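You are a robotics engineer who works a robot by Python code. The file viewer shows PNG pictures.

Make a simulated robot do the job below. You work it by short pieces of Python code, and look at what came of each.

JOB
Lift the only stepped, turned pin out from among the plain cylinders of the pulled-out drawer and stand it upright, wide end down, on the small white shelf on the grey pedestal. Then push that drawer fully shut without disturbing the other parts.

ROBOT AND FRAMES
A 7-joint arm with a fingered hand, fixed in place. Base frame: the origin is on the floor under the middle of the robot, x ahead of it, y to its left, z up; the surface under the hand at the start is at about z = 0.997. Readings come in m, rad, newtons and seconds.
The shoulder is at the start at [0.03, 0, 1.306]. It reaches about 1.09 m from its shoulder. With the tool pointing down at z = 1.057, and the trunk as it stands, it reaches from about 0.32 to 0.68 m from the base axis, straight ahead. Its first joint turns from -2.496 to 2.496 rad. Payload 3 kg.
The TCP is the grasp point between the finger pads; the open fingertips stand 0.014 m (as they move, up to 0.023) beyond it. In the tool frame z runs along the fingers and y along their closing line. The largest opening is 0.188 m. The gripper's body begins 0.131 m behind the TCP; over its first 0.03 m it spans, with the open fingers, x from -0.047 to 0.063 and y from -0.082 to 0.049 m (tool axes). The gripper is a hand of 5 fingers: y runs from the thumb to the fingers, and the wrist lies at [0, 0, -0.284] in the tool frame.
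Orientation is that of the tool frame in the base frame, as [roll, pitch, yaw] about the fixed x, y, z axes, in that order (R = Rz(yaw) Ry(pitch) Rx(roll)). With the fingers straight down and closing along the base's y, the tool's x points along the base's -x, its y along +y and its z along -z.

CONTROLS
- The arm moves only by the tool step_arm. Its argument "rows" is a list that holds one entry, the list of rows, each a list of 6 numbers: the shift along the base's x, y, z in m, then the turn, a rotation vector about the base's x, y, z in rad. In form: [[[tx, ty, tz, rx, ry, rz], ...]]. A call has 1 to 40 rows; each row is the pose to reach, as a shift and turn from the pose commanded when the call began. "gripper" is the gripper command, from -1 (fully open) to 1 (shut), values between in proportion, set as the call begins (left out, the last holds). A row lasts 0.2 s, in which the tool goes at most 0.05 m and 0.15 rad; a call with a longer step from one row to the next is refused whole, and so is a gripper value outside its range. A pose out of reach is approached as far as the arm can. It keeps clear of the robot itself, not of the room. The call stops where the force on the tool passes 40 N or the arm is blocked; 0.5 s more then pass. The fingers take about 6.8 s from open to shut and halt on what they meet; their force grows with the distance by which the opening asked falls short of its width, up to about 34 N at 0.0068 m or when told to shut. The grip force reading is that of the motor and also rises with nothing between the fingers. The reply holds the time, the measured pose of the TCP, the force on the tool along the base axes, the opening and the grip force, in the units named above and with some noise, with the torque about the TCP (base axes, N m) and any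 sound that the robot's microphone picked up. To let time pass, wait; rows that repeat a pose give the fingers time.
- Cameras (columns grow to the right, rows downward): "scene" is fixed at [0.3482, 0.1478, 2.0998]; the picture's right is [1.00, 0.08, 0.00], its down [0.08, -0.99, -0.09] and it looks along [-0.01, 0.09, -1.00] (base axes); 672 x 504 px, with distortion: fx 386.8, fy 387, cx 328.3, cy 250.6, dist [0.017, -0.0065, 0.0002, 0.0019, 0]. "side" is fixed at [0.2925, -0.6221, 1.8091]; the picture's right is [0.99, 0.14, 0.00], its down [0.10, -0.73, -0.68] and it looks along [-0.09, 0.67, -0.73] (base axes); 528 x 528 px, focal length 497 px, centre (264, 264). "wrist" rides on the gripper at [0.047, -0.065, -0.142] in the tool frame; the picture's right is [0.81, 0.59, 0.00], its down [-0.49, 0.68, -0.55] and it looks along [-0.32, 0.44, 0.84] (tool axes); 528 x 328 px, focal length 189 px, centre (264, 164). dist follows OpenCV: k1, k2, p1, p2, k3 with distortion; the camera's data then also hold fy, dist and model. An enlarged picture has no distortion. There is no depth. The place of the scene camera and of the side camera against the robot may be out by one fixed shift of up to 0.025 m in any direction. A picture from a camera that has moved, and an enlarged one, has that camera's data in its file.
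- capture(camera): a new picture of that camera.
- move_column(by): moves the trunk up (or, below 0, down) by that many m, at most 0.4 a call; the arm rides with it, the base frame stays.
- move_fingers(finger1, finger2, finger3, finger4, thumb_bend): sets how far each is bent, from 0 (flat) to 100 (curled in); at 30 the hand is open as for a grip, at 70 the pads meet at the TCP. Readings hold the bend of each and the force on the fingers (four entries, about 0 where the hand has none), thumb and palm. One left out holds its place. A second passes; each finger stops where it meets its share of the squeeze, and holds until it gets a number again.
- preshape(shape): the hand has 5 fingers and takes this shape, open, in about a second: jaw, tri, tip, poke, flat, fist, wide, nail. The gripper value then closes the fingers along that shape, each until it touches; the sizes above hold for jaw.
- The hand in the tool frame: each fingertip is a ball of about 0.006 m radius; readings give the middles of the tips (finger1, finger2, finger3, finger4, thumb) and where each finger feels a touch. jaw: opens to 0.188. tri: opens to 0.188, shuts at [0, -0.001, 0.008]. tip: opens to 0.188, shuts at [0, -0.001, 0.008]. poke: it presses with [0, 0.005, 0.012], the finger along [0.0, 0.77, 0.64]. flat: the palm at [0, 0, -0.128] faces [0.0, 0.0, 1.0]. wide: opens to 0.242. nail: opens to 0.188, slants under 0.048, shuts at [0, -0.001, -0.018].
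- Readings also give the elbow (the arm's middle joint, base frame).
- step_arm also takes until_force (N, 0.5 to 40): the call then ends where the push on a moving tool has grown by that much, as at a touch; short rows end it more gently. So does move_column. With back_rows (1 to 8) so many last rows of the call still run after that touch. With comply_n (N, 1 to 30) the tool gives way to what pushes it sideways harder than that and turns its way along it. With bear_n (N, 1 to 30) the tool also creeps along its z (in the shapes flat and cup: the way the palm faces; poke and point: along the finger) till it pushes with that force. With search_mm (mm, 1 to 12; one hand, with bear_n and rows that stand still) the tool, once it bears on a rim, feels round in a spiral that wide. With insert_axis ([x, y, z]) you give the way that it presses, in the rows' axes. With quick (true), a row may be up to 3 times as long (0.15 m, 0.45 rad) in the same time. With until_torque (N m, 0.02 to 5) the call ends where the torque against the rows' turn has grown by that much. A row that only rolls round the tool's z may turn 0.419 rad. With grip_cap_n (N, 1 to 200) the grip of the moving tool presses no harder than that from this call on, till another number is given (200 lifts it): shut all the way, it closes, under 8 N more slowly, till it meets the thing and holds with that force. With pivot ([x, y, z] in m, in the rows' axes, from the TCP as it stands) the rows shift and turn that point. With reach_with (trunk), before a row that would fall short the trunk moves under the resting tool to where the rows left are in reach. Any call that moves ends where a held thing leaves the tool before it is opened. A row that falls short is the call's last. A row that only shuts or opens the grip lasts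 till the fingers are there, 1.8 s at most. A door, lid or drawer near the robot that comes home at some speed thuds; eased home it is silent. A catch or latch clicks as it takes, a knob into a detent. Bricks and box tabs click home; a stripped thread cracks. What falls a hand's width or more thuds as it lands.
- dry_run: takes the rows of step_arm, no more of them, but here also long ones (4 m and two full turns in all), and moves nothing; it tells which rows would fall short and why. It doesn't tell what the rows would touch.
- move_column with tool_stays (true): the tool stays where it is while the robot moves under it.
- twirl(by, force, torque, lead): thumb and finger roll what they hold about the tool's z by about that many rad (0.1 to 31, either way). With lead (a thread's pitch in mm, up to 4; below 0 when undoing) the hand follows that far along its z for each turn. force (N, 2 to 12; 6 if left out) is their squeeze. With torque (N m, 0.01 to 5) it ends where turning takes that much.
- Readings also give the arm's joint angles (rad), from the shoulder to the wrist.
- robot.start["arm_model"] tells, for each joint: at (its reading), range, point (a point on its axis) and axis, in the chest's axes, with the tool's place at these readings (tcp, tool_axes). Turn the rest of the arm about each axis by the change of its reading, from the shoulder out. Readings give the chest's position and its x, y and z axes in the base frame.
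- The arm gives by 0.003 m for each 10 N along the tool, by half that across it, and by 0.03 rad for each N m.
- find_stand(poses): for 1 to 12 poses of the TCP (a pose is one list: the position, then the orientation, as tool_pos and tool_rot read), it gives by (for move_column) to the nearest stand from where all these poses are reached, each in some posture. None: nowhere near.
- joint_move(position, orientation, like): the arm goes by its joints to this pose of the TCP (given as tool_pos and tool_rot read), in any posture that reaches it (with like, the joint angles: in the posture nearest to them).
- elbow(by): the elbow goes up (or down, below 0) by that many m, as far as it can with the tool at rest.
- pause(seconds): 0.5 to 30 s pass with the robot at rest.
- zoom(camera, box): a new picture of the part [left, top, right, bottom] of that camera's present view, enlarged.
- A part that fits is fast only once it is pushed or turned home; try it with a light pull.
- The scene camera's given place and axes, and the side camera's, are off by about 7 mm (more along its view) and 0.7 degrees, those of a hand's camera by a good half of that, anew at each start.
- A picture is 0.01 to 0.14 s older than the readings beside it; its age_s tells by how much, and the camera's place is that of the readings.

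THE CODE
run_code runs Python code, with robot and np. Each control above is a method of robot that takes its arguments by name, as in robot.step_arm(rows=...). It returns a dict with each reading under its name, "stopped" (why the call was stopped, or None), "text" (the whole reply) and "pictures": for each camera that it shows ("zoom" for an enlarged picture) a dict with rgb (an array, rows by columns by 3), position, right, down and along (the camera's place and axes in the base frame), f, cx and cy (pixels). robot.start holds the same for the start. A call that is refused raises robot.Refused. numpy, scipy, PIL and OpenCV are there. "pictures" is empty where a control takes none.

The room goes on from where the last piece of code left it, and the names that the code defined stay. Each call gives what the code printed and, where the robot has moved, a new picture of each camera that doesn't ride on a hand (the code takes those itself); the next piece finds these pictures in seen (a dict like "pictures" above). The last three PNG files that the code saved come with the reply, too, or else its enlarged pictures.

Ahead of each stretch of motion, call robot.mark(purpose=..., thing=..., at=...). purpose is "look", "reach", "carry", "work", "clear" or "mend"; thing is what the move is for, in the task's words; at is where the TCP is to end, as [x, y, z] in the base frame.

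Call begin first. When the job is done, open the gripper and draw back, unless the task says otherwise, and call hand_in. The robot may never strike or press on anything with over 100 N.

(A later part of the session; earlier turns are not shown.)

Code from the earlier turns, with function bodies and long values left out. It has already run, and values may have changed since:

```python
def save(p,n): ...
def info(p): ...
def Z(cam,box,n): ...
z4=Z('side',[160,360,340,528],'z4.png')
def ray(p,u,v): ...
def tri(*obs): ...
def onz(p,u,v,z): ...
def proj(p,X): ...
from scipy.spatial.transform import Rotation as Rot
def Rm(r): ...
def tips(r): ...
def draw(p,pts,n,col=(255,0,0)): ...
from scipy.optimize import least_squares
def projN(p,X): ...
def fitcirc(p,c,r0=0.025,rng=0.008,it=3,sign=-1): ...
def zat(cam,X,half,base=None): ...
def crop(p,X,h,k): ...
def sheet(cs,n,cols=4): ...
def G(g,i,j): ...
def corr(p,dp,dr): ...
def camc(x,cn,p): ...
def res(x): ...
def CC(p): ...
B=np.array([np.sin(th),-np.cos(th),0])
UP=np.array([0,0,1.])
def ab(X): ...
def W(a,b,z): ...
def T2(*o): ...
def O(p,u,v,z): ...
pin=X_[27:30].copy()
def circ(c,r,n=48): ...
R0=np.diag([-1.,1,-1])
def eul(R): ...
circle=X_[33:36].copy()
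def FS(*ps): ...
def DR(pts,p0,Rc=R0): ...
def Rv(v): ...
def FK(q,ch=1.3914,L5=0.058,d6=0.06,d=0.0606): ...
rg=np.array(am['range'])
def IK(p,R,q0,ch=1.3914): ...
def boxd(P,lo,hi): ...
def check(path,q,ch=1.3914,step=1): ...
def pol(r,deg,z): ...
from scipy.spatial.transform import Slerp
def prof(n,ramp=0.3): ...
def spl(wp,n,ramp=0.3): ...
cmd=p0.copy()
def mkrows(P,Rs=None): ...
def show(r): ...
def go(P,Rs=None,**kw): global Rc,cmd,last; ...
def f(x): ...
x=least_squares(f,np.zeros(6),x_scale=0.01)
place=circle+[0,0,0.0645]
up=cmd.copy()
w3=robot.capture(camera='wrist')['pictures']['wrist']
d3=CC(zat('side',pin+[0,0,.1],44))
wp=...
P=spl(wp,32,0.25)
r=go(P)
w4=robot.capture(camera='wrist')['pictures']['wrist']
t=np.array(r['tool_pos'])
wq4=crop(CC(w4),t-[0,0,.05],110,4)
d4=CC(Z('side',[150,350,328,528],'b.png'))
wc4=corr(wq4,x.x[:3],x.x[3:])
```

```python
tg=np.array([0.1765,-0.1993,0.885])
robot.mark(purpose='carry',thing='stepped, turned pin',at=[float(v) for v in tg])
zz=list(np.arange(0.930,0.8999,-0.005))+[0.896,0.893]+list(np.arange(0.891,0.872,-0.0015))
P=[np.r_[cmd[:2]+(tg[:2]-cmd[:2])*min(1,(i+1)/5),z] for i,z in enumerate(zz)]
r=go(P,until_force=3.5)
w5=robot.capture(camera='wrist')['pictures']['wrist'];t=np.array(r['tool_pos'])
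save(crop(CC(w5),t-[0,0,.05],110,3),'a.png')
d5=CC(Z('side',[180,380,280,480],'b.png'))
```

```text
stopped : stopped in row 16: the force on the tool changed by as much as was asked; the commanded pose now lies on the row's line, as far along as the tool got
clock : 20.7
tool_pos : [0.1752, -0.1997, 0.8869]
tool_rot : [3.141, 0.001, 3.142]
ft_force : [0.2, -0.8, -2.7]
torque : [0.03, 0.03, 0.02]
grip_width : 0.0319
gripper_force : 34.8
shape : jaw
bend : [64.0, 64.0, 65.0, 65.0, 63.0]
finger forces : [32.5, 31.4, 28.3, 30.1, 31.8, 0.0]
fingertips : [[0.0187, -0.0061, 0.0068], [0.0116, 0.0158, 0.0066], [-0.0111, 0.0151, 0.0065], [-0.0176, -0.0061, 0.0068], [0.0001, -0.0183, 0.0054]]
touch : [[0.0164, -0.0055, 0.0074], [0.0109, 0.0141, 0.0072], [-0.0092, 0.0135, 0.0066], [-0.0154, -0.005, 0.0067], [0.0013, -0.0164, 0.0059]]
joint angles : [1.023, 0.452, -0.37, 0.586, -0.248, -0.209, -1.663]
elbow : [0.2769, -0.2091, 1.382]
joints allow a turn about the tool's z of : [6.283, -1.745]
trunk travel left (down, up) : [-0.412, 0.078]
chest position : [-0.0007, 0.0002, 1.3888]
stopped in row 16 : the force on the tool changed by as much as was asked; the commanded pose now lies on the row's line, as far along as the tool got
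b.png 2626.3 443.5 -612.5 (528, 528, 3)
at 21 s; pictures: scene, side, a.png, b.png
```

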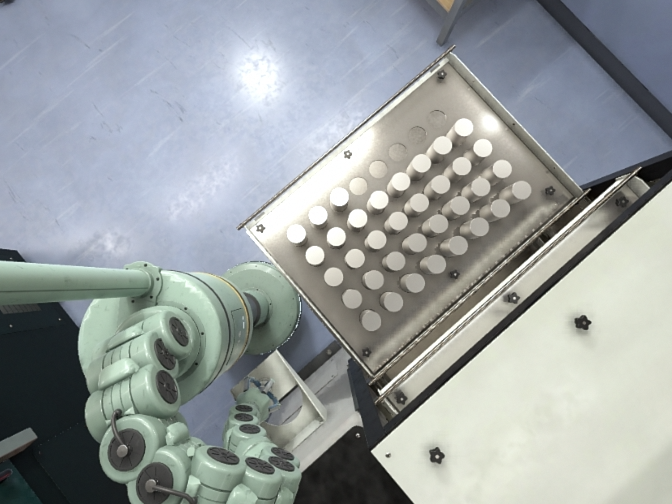

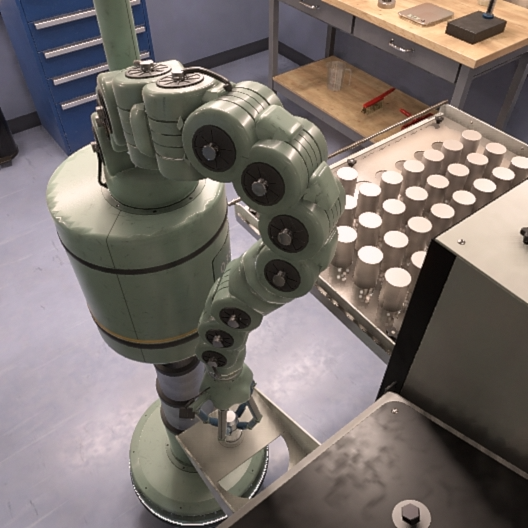

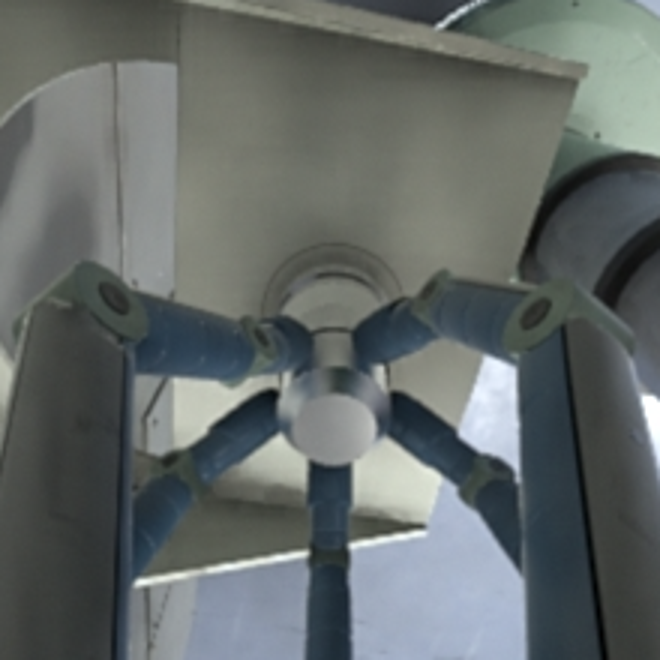

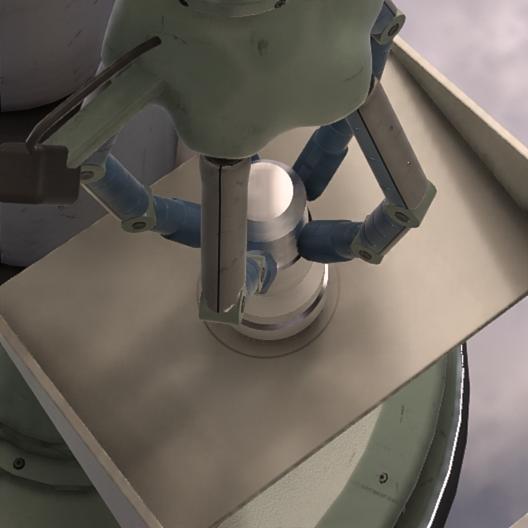

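```python
p=cmd-[0,0,0.0015]
r=go([p,p,p])
if r['ft_force'][2]>-0.8 and r.get('mean force',[0,0,0])[2]>-1.2:
    robot.mark(purpose='clear',thing='stepped, turned pin',at=[float(v) for v in cmd])
    r=go([cmd],gripper=0.28)
w5=robot.capture(camera='wrist')['pictures']['wrist'];t=np.array(r['tool_pos'])
save(crop(CC(w5),t-[0,0,.05],110,3),'a.png')
d5=CC(Z('side',[180,380,280,480],'b.png'))
```

```text
stopped : None
clock : 21.8
tool_pos : [0.1735, -0.1998, 0.8887]
tool_rot : [3.141, 0.001, 3.142]
ft_force : [1.5, 0.4, 2.5]
mean force : [1.08, -0.03, 3.15]
torque : [0.01, 0.0, -0.04]
grip_width : 0.0319
gripper_force : 33.9
shape : jaw
bend : [64.0, 64.0, 65.0, 65.0, 63.0]
finger forces : [32.9, 31.6, 28.9, 30.5, 32.3, 0.1]
fingertips : [[0.0187, -0.0061, 0.0068], [0.0116, 0.0158, 0.0066], [-0.0111, 0.0151, 0.0065], [-0.0176, -0.0061, 0.0068], [0.0001, -0.0183, 0.0054]]
touch : [[0.0172, -0.0056, 0.0065], [0.0111, 0.014, 0.0076], [-0.0089, 0.0137, 0.007], [-0.0148, -0.0051, 0.007], [-0.0002, -0.0174, 0.0061]]
joint angles : [1.026, 0.452, -0.374, 0.586, -0.246, -0.211, -1.663]
elbow : [0.2814, -0.2113, 1.3791]
joints allow a turn about the tool's z of : [6.283, -1.745]
trunk travel left (down, up) : [-0.412, 0.078]
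chest position : [-0.0008, 0.0003, 1.3888]
stopped : None
clock : 23.6
tool_pos : [0.1734, -0.1998, 0.889]
tool_rot : [3.141, 0.001, 3.142]
ft_force : [-0.4, -0.5, 0.6]
mean force : [0.29, -0.17, 0.15]
torque : [-0.01, 0.01, -0.03]
grip_width : 0.0675
gripper_force : 0.0
shape : jaw
bend : [56.0, 56.0, 56.0, 56.0, 56.0]
finger forces : [0.1, 0.0, 0.1, 0.0, 0.0, 0.0]
fingertips : [[0.0371, -0.0123, 0.0077], [0.0232, 0.0322, 0.0072], [-0.0229, 0.0323, 0.0077], [-0.0383, -0.0111, 0.008], [-0.0001, -0.0399, 0.0073]]
joint angles : [1.025, 0.452, -0.372, 0.586, -0.248, -0.211, -1.662]
elbow : [0.2828, -0.2071, 1.3813]
joints allow a turn about the tool's z of : [6.283, -1.745]
trunk travel left (down, up) : [-0.412, 0.078]
chest position : [-0.0008, 0.0002, 1.3888]
b.png 2626.3 443.5 -612.5 (528, 528, 3)
at 24 s; pictures: scene, side, a.png, b.png
```

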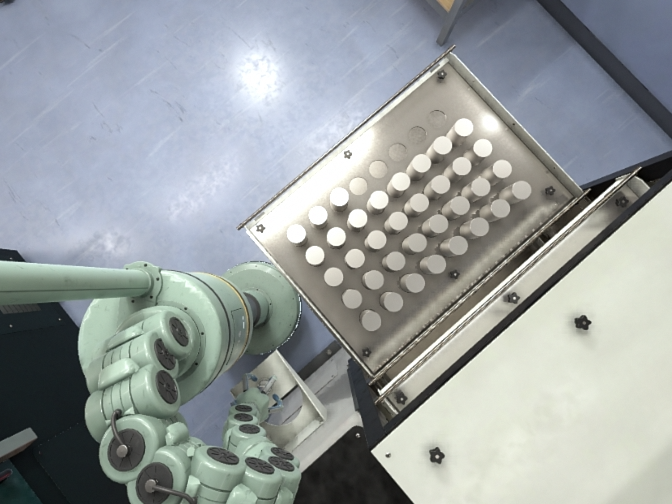

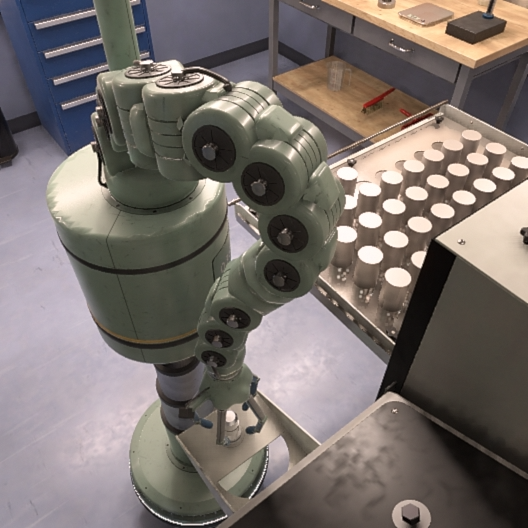

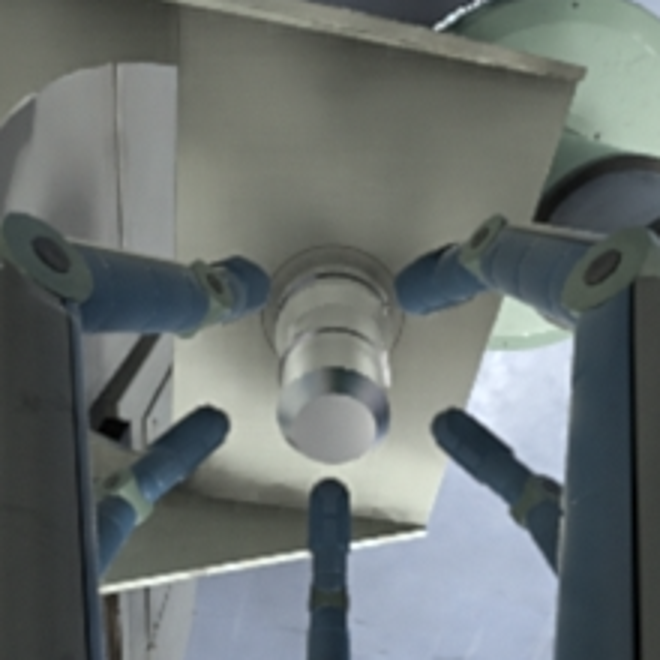

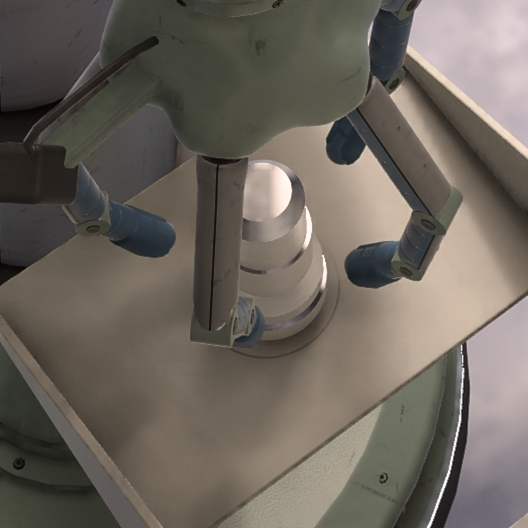

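```python
tau=np.radians(25)
Rp=Rv(np.cross(-UP,B)*tau)@Rv(UP*np.radians(9))@R0;print(ab(Rp[:,2]))
aP=0.55;zP=0.979
out=pol(.270,-3.9,.937)
wp=[out,pol(.295,1,0.99),pol(.314,12,1.06),pol(.325,30,1.125),pol(.34,55,1.15),pol(.38,85,1.15),W(.46,-.15,1.12),W(.525,-.21,1.05),W(aP,-.2,zP)]
n=34;P2=spl(wp,n,0.22)
sl=Slerp([0,1],Rot.from_matrix([R0,Rp]));ss=np.clip((np.arange(1,n+1)-13)/(n-16),0,1);ss=ss*ss*(3-2*ss);R2=list(sl(ss).as_matrix())
print(np.linalg.norm(np.diff(P2,axis=0),axis=1).max())
PP=[out]+list(P2)+[W(aP,b,zP) for b in(-.05,.1,.25,.39)];RR=[R0]+R2+[Rp]*4
print(robot.dry_run(rows=[mkrows(PP,RR)])['text'])
def IK(p,R,q0,ch=1.3914):
    def f(q):
        a,b,_=FK(q,ch);return np.concatenate([(a-p)*10,Rot.from_matrix(b@R.T).as_rotvec()*3,(q-q0)*0.03*np.array([1,3,2,4,1,3,1])/2,[q[2]*0.02]])
    r=least_squares(f,np.clip(q0,rg[:,0]+1e-4,rg[:,1]-1e-4),bounds=(rg[:,0],rg[:,1]));return r.x,np.linalg.norm(r.fun[:3])/10
check(list(zip(PP,RR)),r['joint angles'],step=2)
```

```text
[ 0.      0.4226 -0.9063]
0.03783663429651829
would fall short: row 33, 34, 35 (row 33: joint 2 at its end (1 is at the shoulder); short by 0.012 m and 0.0 rad; another posture of the arm reaches the last pose; with reach_with the robot looks for a place from which the rows are in reach)
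fingertips at the last pose, as now bent (base frame): [[0.631, 0.092, 0.967], [0.641, 0.136, 0.956], [0.685, 0.145, 0.967], [0.704, 0.107, 0.985], [0.671, 0.073, 0.985]]
0 [-0.018  0.269  0.937] [ 0.95  0.39 -0.27  0.62 -0.35 -0.2  -1.72] err 0.000 cab arm 0.185 hand 0.266 ped 0.158
2 [-0.016  0.273  0.943] [ 0.94  0.39 -0.2   0.62 -0.31 -0.18 -1.87] err 0.000 cab arm 0.201 hand 0.262 ped 0.154
4 [-0.007  0.286  0.967] [ 0.89  0.35 -0.14  0.62 -0.31 -0.15 -1.94] err 0.000 cab arm 0.214 hand 0.248 ped 0.144
6 [0.021 0.301 1.014] [ 0.78  0.29 -0.07  0.63 -0.32 -0.09 -1.94] err 0.000 cab arm 0.207 hand 0.216 ped 0.139
8 [0.072 0.307 1.066] [ 0.61  0.23 -0.01  0.63 -0.28 -0.02 -1.88] err 0.000 cab arm 0.169 hand 0.169 ped 0.133
10 [0.132 0.293 1.111] [ 0.4   0.17  0.01  0.63 -0.19  0.03 -1.79] err 0.000 cab arm 0.137 hand 0.137 ped 0.150
12 [0.197 0.264 1.136] [ 0.16  0.15  0.01  0.62 -0.07  0.07 -1.67] err 0.000 cab arm 0.142 hand 0.142 ped 0.185
14 [0.255 0.218 1.148] [-0.09  0.14 -0.01  0.61  0.04  0.09 -1.52] err 0.000 cab arm 0.188 hand 0.178 ped 0.236
16 [0.305 0.162 1.15 ] [-0.36  0.14 -0.04  0.6   0.16  0.1  -1.34] err 0.000 cab arm 0.251 hand 0.234 ped 0.303
18 [0.345 0.097 1.15 ] [-0.62  0.15 -0.09  0.59  0.25  0.11 -1.13] err 0.000 cab arm 0.326 hand 0.304 ped 0.375
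20 [0.38 0.03 1.15] [-0.84  0.18 -0.15  0.54  0.27  0.16 -0.87] err 0.000 cab arm 0.408 hand 0.375 ped 0.449
22 [ 0.409 -0.039  1.145] [-1.    0.22 -0.19  0.48  0.18  0.22 -0.57] err 0.000 cab arm 0.428 hand 0.444 ped 0.522
24 [ 0.437 -0.109  1.132] [-1.13  0.28 -0.18  0.39  0.    0.29 -0.3 ] err 0.000 cab arm 0.428 hand 0.514 ped 0.522
26 [ 0.475 -0.169  1.109] [-1.25  0.37 -0.12  0.27 -0.19  0.39 -0.16] err 0.000 cab arm 0.428 hand 0.574 ped 0.522
28 [ 0.517 -0.208  1.063] [-1.35  0.49 -0.05  0.12 -0.3   0.48 -0.18] err 0.000 cab arm 0.428 hand 0.613 ped 0.522
30 [ 0.541 -0.208  1.012] [-1.39  0.6  -0.02 -0.01 -0.35  0.55 -0.28] err 0.000 cab arm 0.428 hand 0.613 ped 0.522
32 [ 0.548 -0.202  0.986] [-1.38  0.65 -0.02 -0.06 -0.36  0.57 -0.31] err 0.002 cab arm 0.428 hand 0.606 ped 0.522
34 [ 0.55  -0.2    0.979] [-1.38  0.65 -0.02 -0.06 -0.36  0.56 -0.31] err 0.003 cab arm 0.428 hand 0.603 ped 0.522
36 [0.55  0.1   0.979] [-1.01  0.48  0.08  0.26 -0.66  0.27 -0.38] err 0.000 cab arm 0.400 hand 0.305 ped 0.462
38 [0.55  0.39  0.979] [-0.47  0.52  0.06  0.17 -0.58  0.26 -0.97] err 0.000 cab arm 0.110 hand 0.015 ped 0.280
at 24 s; pictures: scene, side
```

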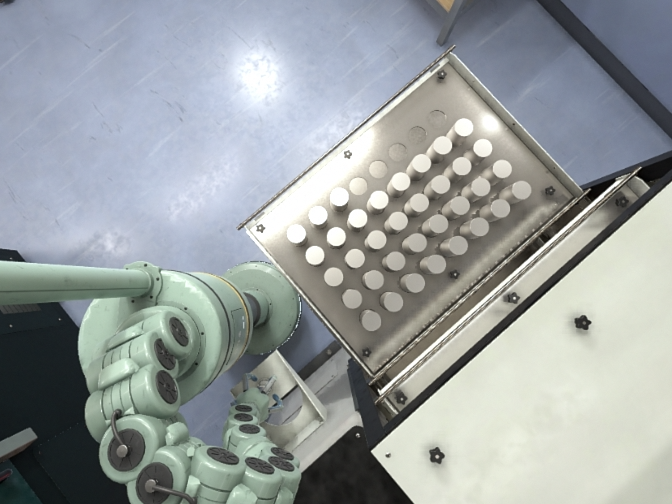

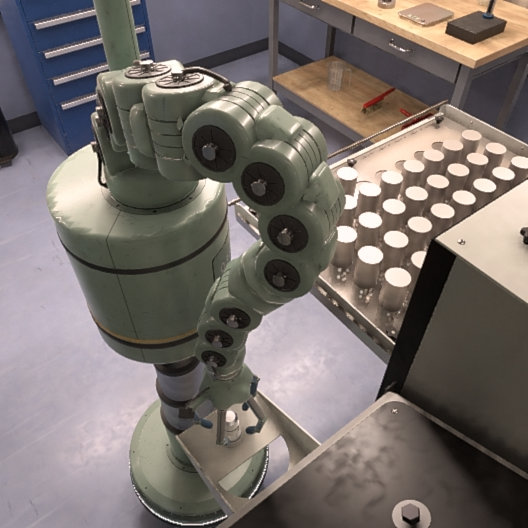

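```python
aP=0.49
out=cmd+[0.002,-0.002,0];out[2]=0.935
wp=[out,pol(.295,1,0.99),pol(.314,12,1.06),pol(.325,30,1.125),pol(.335,55,1.145),pol(.365,85,1.145),W(.42,-.145,1.12),W(.47,-.21,1.05),W(aP,-.2,zP)]
P2=spl(wp,n,0.22)
PP=[out]+list(P2)+[W(aP,b,zP) for b in(-.05,.1,.25,.39)]
tx=robot.dry_run(rows=[mkrows(PP,RR)])['text'];print(tx)
if tx.startswith('every'):
    robot.mark(purpose='clear',thing='stepped, turned pin',at=[float(v) for v in out])
    r=go(spl([cmd,out],4))
    if not r['stopped']:
        robot.mark(purpose='reach',thing='pulled-out drawer',at=[float(v) for v in P2[-1]])
        r=go(P2,R2,gripper=1)
    t=np.array(r['tool_pos']);print(ab(t))
    w6=robot.capture(camera='wrist')['pictures']['wrist'];save(w6,'a.png')
    d6=CC(zat('side',t+[0,0,.05],60));save(d6,'b.png')
    save(CC(zat('side',circle,50)),'c.png')
```

```text
every row is in reach
fingertips at the last pose, as now bent (base frame): [[0.589, 0.05, 0.967], [0.599, 0.094, 0.956], [0.642, 0.103, 0.967], [0.661, 0.064, 0.985], [0.628, 0.031, 0.985]]
stopped : None
clock : 24.8
tool_pos : [0.1771, -0.2015, 0.9336]
tool_rot : [-3.14, 0.001, -3.14]
ft_force : [0.1, -0.8, -0.6]
torque : [-0.02, 0.0, -0.02]
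grip_width : 0.0674
gripper_force : 0.0
shape : jaw
bend : [56.0, 56.0, 56.0, 56.0, 56.0]
finger forces : [0.1, 0.0, 0.1, 0.1, 0.0, 0.0]
fingertips : [[0.0371, -0.0123, 0.0077], [0.0232, 0.0322, 0.0072], [-0.0229, 0.0323, 0.0077], [-0.0383, -0.0111, 0.008], [-0.0001, -0.0399, 0.0073]]
joint angles : [0.935, 0.394, -0.302, 0.625, -0.365, -0.213, -1.639]
elbow : [0.2865, -0.2058, 1.4259]
joints allow a turn about the tool's z of : [6.283, -1.92]
trunk travel left (down, up) : [-0.412, 0.078]
chest position : [-0.0007, 0.0003, 1.3888]
stopped : None
clock : 32.2
tool_pos : [0.2059, 0.4887, 0.9786]
tool_rot : [-2.775, 0.249, -2.941]
ft_force : [0.0, 0.8, -0.1]
torque : [0.01, 0.0, -0.02]
grip_width : 0.0122
gripper_force : 14.1
shape : jaw
bend : [69.0, 71.0, 69.0, 69.0, 66.0]
finger forces : [0.0, 0.0, 0.0, 0.0, 0.1, 0.1]
fingertips : [[0.0085, -0.0038, 0.007], [0.0016, 0.002, 0.0096], [-0.0054, 0.0081, 0.0068], [-0.0078, -0.0017, 0.0087], [-0.0004, -0.0106, 0.0051]]
joint angles : [-1.038, 0.569, -0.283, 0.079, -0.36, 0.496, -0.017]
elbow : [0.1089, 0.4184, 1.3905]
joints allow a turn about the tool's z of : [2.618, -2.967]
trunk travel left (down, up) : [-0.412, 0.078]
chest position : [0.0003, -0.001, 1.3849]
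[ 0.491  -0.2004  0.9786]
at 33 s; pictures: scene, side, a.png, b.png, c.png
```

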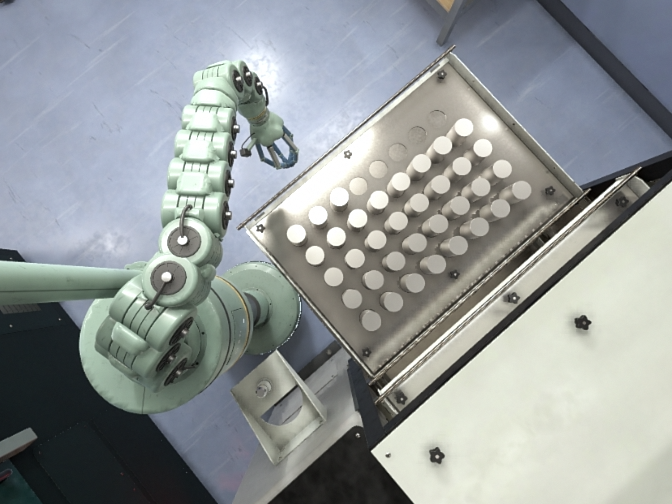

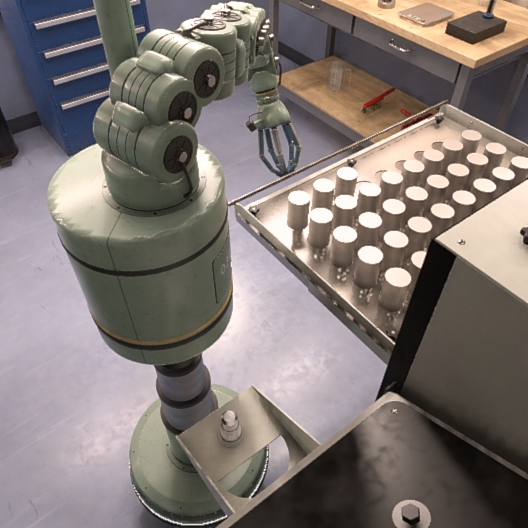

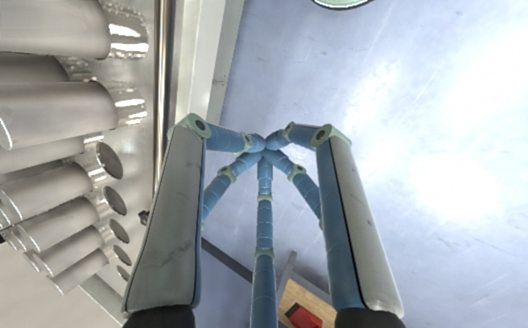

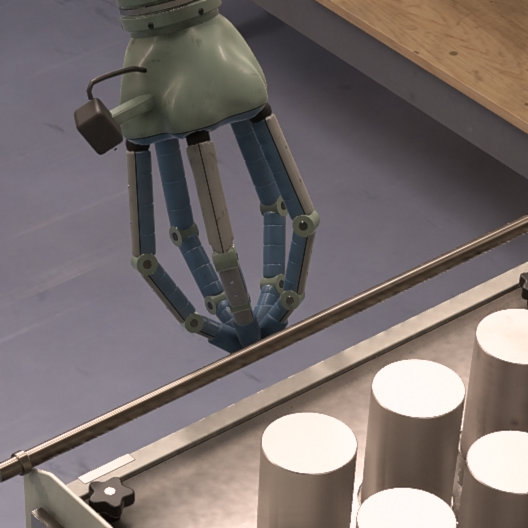

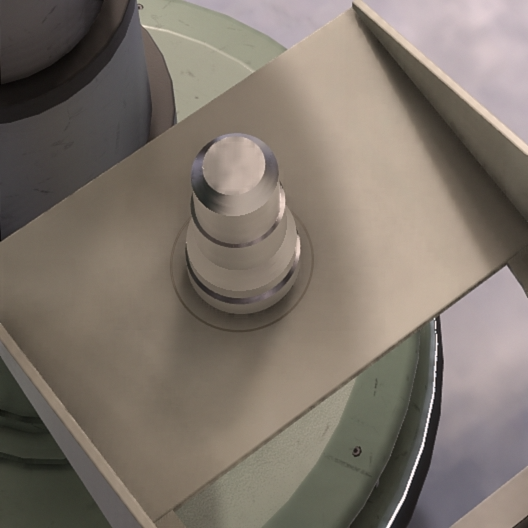

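```python
robot.mark(purpose='work',thing='pulled-out drawer',at=[float(v) for v in W(aP,0.38,zP)])
st=[.004,.007,.007,.005,.004,.004,.004,.004,.005,.007,.009,.011,.012,.012,.011,.008,.004]
bs=-0.2+np.cumsum(st)
r=go([W(aP,b,zP) for b in bs])
t=np.array(r['tool_pos']);print(ab(t))
w6=robot.capture(camera='wrist')['pictures']['wrist'];save(w6,'a.png')
d6=CC(zat('side',t+[0,0,.05],60));save(d6,'b.png')
e6=zat('scene',t+[0,0,.05],70);save(e6,'c.png')
```

```text
stopped : None
clock : 37.2
tool_pos : [0.286, 0.4055, 0.9783]
tool_rot : [-2.775, 0.251, -2.936]
ft_force : [-1.6, 1.6, -0.4]
torque : [-0.1, -0.05, 0.07]
grip_width : 0.0157
gripper_force : 3.3
shape : jaw
bend : [69.0, 72.0, 69.0, 70.0, 66.0]
finger forces : [0.1, 0.1, 0.1, 2.1, 0.0, 0.1]
fingertips : [[0.0083, -0.0034, 0.0062], [0.0014, 0.0006, 0.0061], [-0.0049, 0.0073, 0.0066], [-0.008, -0.0023, 0.0056], [0.001, -0.0089, 0.0042]]
touch : [None, None, None, [-0.0453, -0.0193, -0.0348], None]
joint angles : [-0.927, 0.475, -0.279, 0.244, -0.302, 0.344, -0.065]
elbow : [0.1595, 0.3918, 1.4367]
joints allow a turn about the tool's z of : [3.142, -2.967]
trunk travel left (down, up) : [-0.408, 0.082]
chest position : [0.0003, -0.0009, 1.3849]
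[ 0.4889 -0.0849  0.9783]
at 38 s; pictures: scene, side, a.png, b.png, c.png
```

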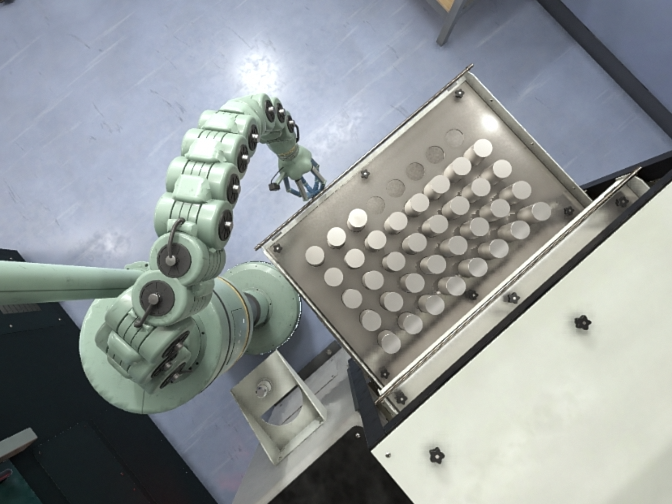

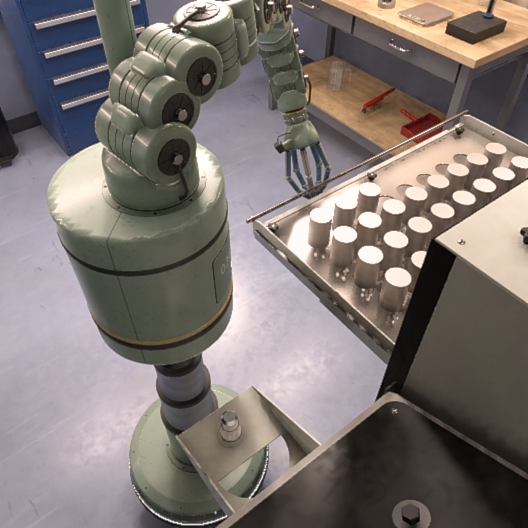

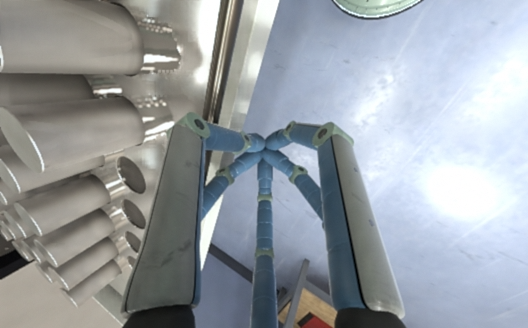

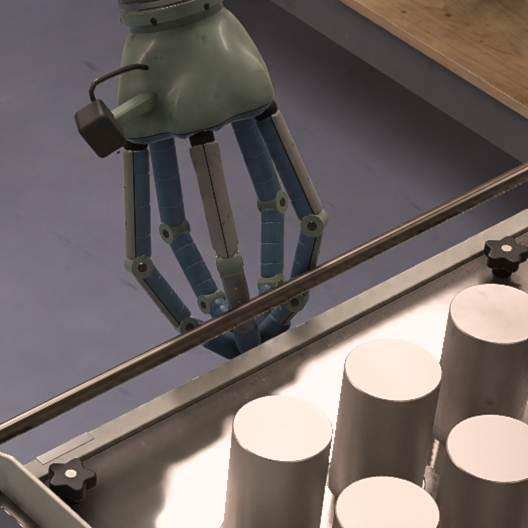

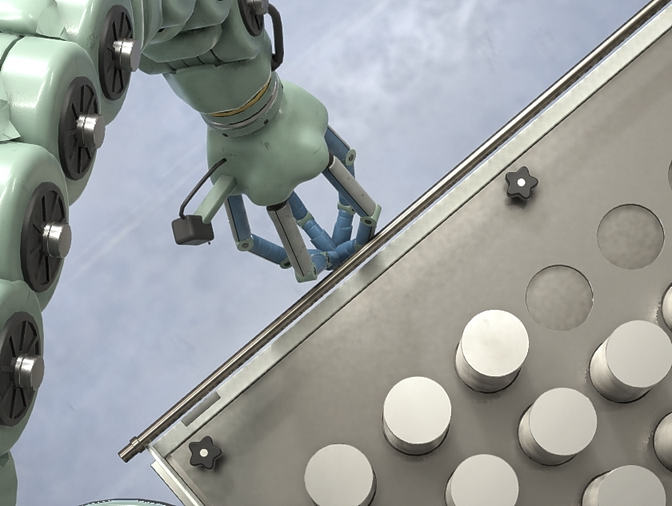

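```python
bb=O(e6,134,447,1.028);print(bb,O(e6,203.5,452.5,1.0145));gap=bb[1]-ab(cmd)[1];print(gap)
bend_=0.418-gap
robot.mark(purpose='work',thing='pulled-out drawer',at=[float(v) for v in W(aP,bend_,zP)])
P=spl([cmd,W(aP,bend_-0.02,zP)],30,0.25);print(np.linalg.norm(np.diff(P,axis=0),axis=1).max())
r=go(P)
t=np.array(r['tool_pos']);print(ab(t))
w6=robot.capture(camera='wrist')['pictures']['wrist'];save(w6,'a.png')
e7=Z('scene',[330,340,450,470],'b.png');e8=Z('scene',[545,140,672,260],'c.png')
```

```text
[ 0.2718 -0.0541  1.028 ] [ 0.3088 -0.0181  1.0145]
0.0279
0.019838987341772953
stopped : None
clock : 44.9
tool_pos : [0.6081, 0.0848, 0.9792]
tool_rot : [-2.772, 0.254, -2.935]
ft_force : [-4.7, 4.2, -0.3]
torque : [-0.19, -0.17, 0.15]
grip_width : 0.0088
gripper_force : 29.1
shape : jaw
bend : [70.0, 70.0, 70.0, 73.0, 68.0]
finger forces : [0.0, 0.0, 0.0, 5.7, 0.1, 0.0]
fingertips : [[0.0058, -0.0022, 0.0078], [0.0037, 0.0055, 0.0078], [-0.0044, 0.0063, 0.0084], [0.0007, -0.0004, 0.0029], [-0.0002, -0.0071, 0.0032]]
touch : [None, None, None, [-0.0396, -0.0167, -0.0363], None]
joint angles : [-0.269, 0.456, -0.098, 0.302, -0.784, 0.185, -0.592]
elbow : [0.4135, 0.1528, 1.4453]
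joints allow a turn about the tool's z of : [3.665, -2.269]
trunk travel left (down, up) : [-0.408, 0.082]
chest position : [0.0001, -0.0008, 1.3849]
[0.4903 0.3696 0.9792]
b.png 1514.3 95.9 -348.6 (506, 672, 3)
c.png 1643.0 -771.7 466.0 (506, 672, 3)
at 45 s; pictures: scene, side, a.png, b.png, c.png
```

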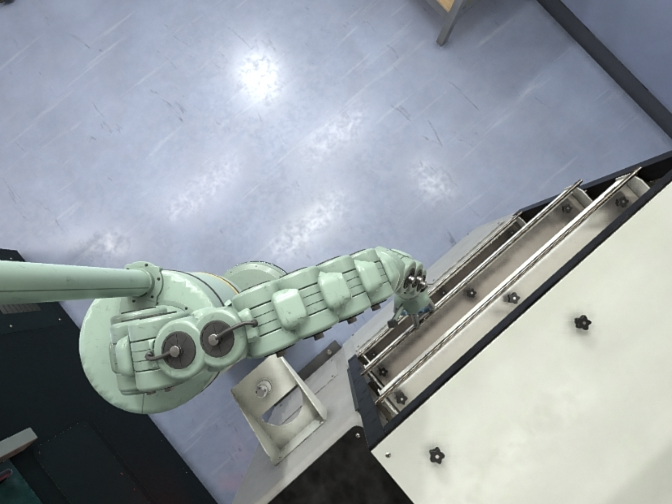

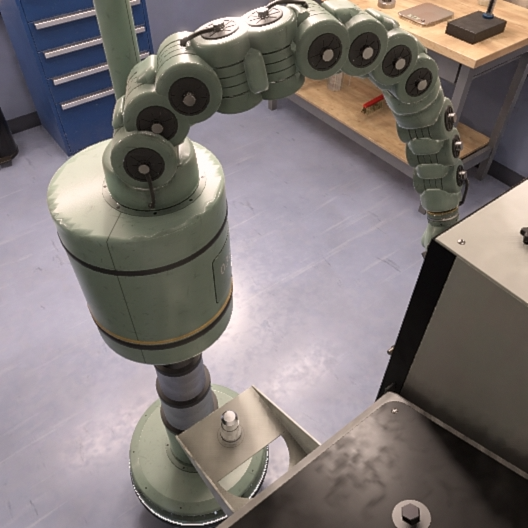

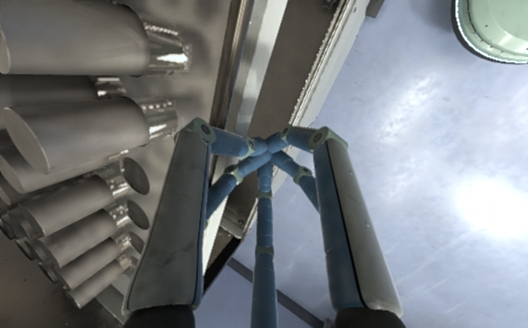

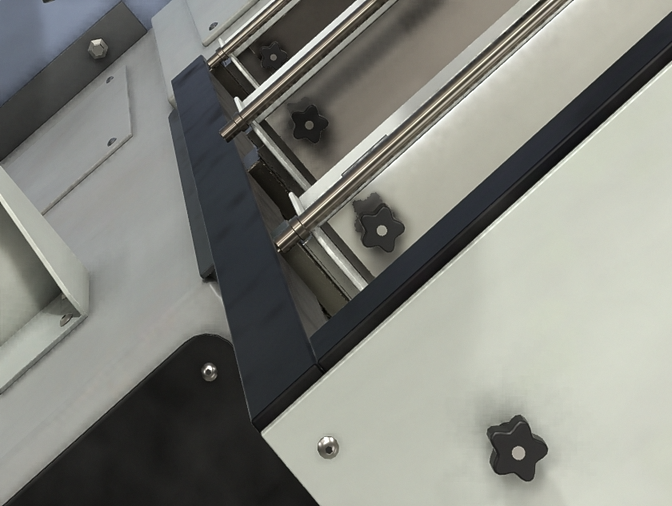

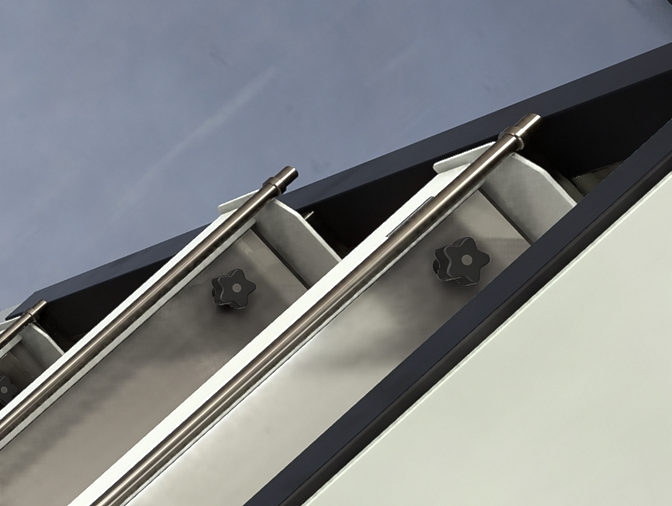

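```python
k1=O(e7,309,125,1.0145);k2=O(e8,236.5,287.5,1.0145);print(k1,k2,'upper knobs at b 0.4535')
rem=0.4535-(k1[1]+k2[1])/2;b0=ab(cmd)[1]
bs=b0+np.arange(0.002,rem+0.02,0.002)
r=go([W(aP,b,zP) for b in bs],until_force=12)
t=np.array(r['tool_pos']);print(ab(t))
w6=robot.capture(camera='wrist')['pictures']['wrist'];save(w6,'a.png')
e7=Z('scene',[330,340,450,470],'b.png');e8=Z('scene',[545,140,672,260],'c.png')
```

```text
[0.3088 0.4287 1.0145] [0.9982 0.4281 1.0145] upper knobs at b 0.4535
stopped : stopped in row 4: the held thing left the tool; the commanded pose is now the measured one
clock : 46.9
tool_pos : [0.6132, 0.0823, 0.9801]
tool_rot : [-2.768, 0.259, -2.93]
ft_force : [-2.8, 1.5, -0.6]
torque : [-0.06, -0.05, 0.07]
grip_width : 0.0072
gripper_force : 33.6
shape : jaw
bend : [70.0, 70.0, 70.0, 73.0, 68.0]
finger forces : [0.0, 0.0, 0.0, 2.4, 0.1, 0.1]
fingertips : [[0.0058, -0.0022, 0.0078], [0.0037, 0.0055, 0.0078], [-0.0044, 0.0063, 0.0084], [0.0007, -0.0004, 0.0029], [0.0, -0.0066, 0.0049]]
touch : [None, None, None, [-0.0386, -0.0166, -0.0356], None]
joint angles : [-0.262, 0.457, -0.098, 0.298, -0.791, 0.187, -0.6]
elbow : [0.4179, 0.1521, 1.4409]
joints allow a turn about the tool's z of : [3.665, -2.269]
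trunk travel left (down, up) : [-0.408, 0.082]
chest position : [0.0002, -0.0009, 1.3848]
stopped in row 4 : the held thing left the tool; the commanded pose is now the measured one
[0.4921 0.375  0.9801]
b.png 1514.3 95.9 -348.6 (506, 672, 3)
c.png 1643.0 -771.7 466.0 (506, 672, 3)
at 48 s; pictures: scene, side, a.png, b.png, c.png
```

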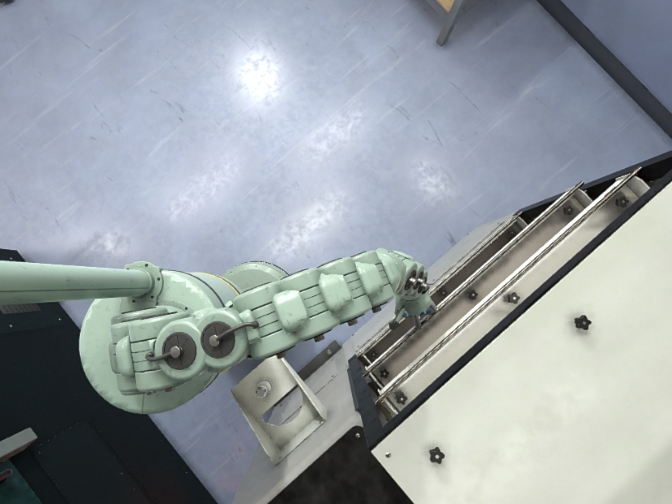

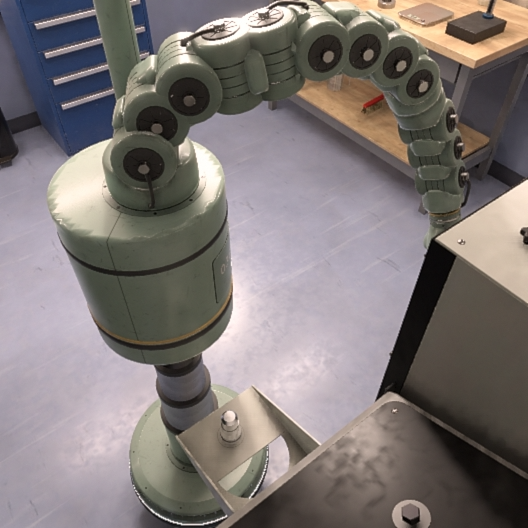

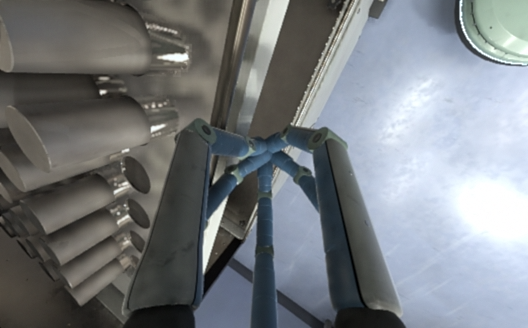

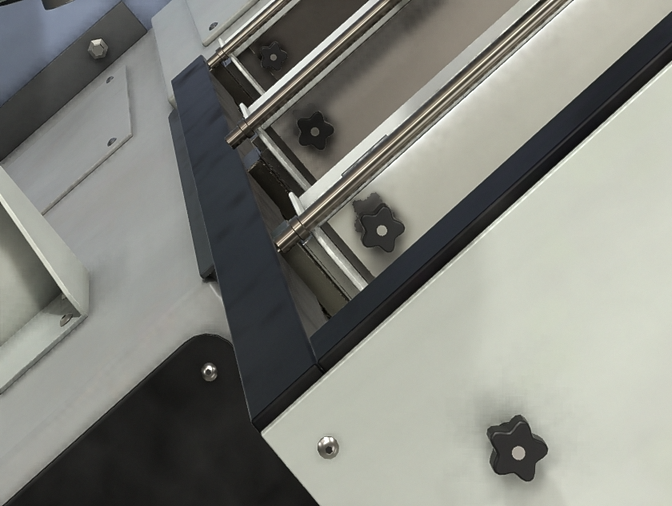

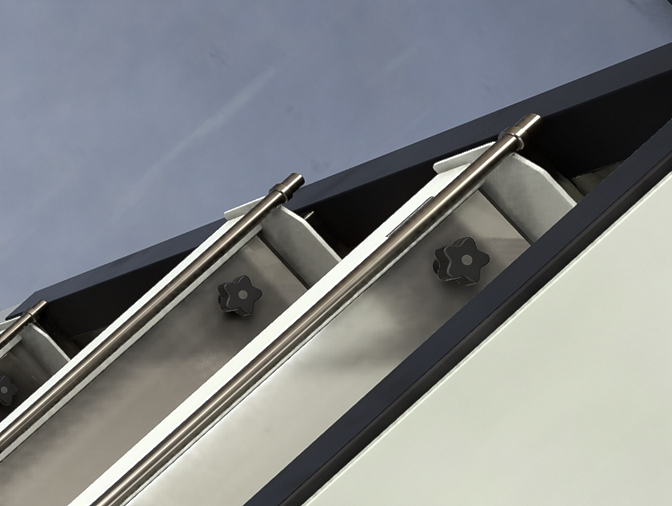

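```python
k1=O(e7,315,131.5,1.0145);k2=O(e8,243,294.5,1.0145);print(k1,k2)
rem=0.4535-(k1[1]+k2[1])/2
r=go([cmd+B*d for d in np.arange(0.002,rem+0.02,0.002)],until_force=14)
t=np.array(r['tool_pos']);print(ab(t))
w6=robot.capture(camera='wrist')['pictures']['wrist'];save(w6,'a.png')
e7=Z('scene',[330,340,450,470],'b.png');e8=Z('scene',[545,140,672,260],'c.png')
```

```text
[0.309  0.4347 1.0145] [0.9982 0.4343 1.0145]
stopped : stopped in row 3: the held thing left the tool; the commanded pose is now the measured one
clock : 49.0
tool_pos : [0.6158, 0.0784, 0.9802]
tool_rot : [-2.759, 0.262, -2.925]
ft_force : [-0.4, 1.1, -0.1]
torque : [-0.08, -0.06, 0.06]
grip_width : 0.0107
gripper_force : 3.2
shape : jaw
bend : [70.0, 70.0, 69.0, 73.0, 67.0]
finger forces : [0.1, 0.0, 0.0, 1.5, 0.0, 0.0]
fingertips : [[0.0062, -0.0023, 0.006], [0.0037, 0.0055, 0.0078], [-0.0044, 0.0063, 0.0084], [0.0007, -0.0004, 0.0029], [-0.0003, -0.0079, 0.0041]]
touch : [None, None, None, [-0.0397, -0.0166, -0.0346], None]
joint angles : [-0.253, 0.457, -0.101, 0.298, -0.803, 0.187, -0.59]
elbow : [0.4154, 0.1501, 1.4419]
joints allow a turn about the tool's z of : [3.665, -2.269]
trunk travel left (down, up) : [-0.408, 0.082]
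chest position : [0.0002, -0.0009, 1.3848]
stopped in row 3 : the held thing left the tool; the commanded pose is now the measured one
[0.4912 0.3796 0.9802]
b.png 1514.3 95.9 -348.6 (506, 672, 3)
c.png 1643.0 -771.7 466.0 (506, 672, 3)
at 49 s; pictures: scene, side, a.png, b.png, c.png
```

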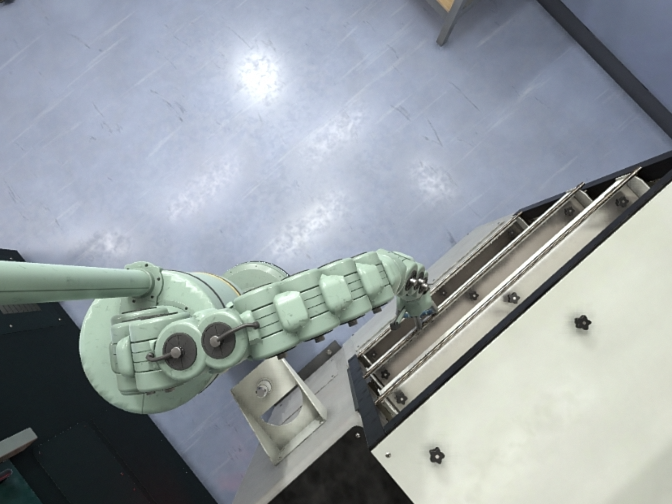

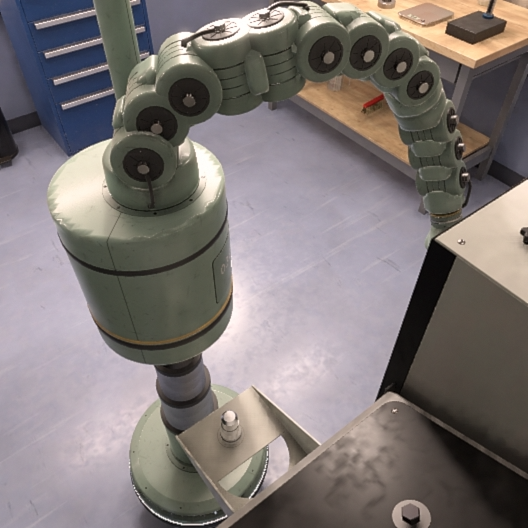

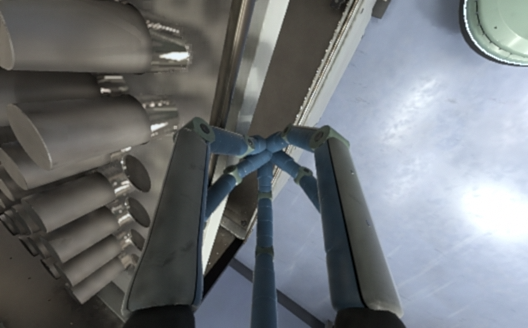

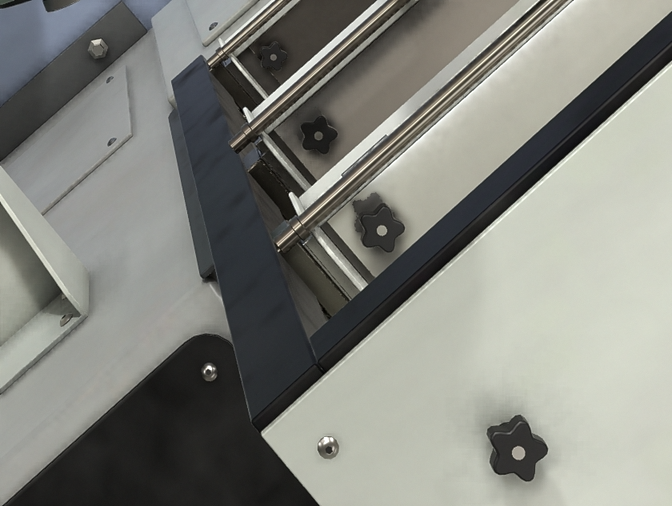

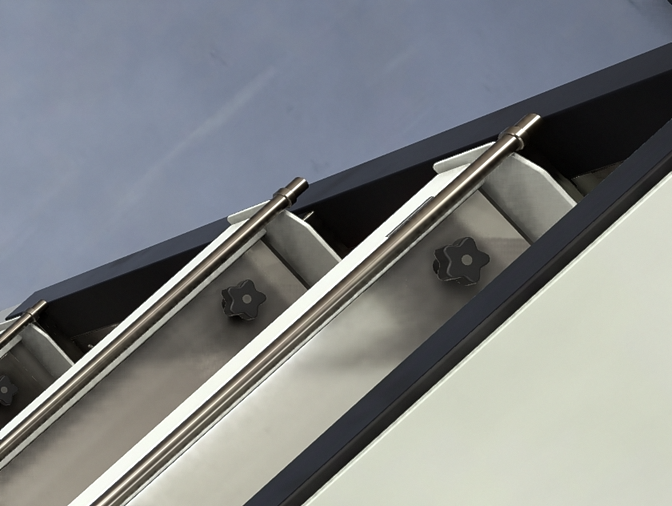

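```python
k1=O(e7,318.5,135,1.0145);k2=O(e8,247,299,1.0145);print(k1,k2)
rem=0.4535-(k1[1]+k2[1])/2
r=go([cmd+B*d for d in np.arange(0.002,rem+0.02,0.002)],until_force=14,gripper=0.8)
t=np.array(r['tool_pos']);print(ab(t))
w6=robot.capture(camera='wrist')['pictures']['wrist'];save(w6,'a.png')
e7=Z('scene',[330,340,450,470],'b.png');e8=Z('scene',[545,140,672,260],'c.png')
```

```text
[0.3093 0.4381 1.0145] [0.9981 0.4383 1.0145]
stopped : stopped in row 10: the force on the tool changed by as much as was asked; the commanded pose now lies on the row's line, as far along as the tool got
clock : 51.7
tool_pos : [0.6234, 0.0747, 0.9814]
tool_rot : [-2.746, 0.272, -2.902]
ft_force : [-8.2, 7.7, -1.5]
torque : [-0.32, -0.28, 0.28]
grip_width : 0.0191
gripper_force : 0.1
shape : jaw
bend : [66.0, 66.0, 66.0, 65.0, 66.0]
finger forces : [0.1, 0.0, 0.0, 11.1, 0.0, 0.0]
fingertips : [[0.0145, -0.0054, 0.0078], [0.0085, 0.0127, 0.0072], [-0.0091, 0.0129, 0.0065], [-0.0164, -0.0051, 0.0086], [0.0001, -0.0162, 0.0073]]
touch : [None, None, None, [-0.0474, -0.0198, -0.0291], None]
joint angles : [-0.237, 0.461, -0.108, 0.295, -0.834, 0.185, -0.588]
elbow : [0.4182, 0.1466, 1.4409]
joints allow a turn about the tool's z of : [3.665, -2.269]
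trunk travel left (down, up) : [-0.408, 0.082]
chest position : [-0.0, -0.0005, 1.3848]
heard : click
stopped in row 10 : the force on the tool changed by as much as was asked; the commanded pose now lies on the row's line, as far along as the tool got
[0.494  0.3876 0.9814]
b.png 1514.3 95.9 -348.6 (506, 672, 3)
c.png 1643.0 -771.7 466.0 (506, 672, 3)
at 52 s; pictures: scene, side, a.png, b.png, c.png
```

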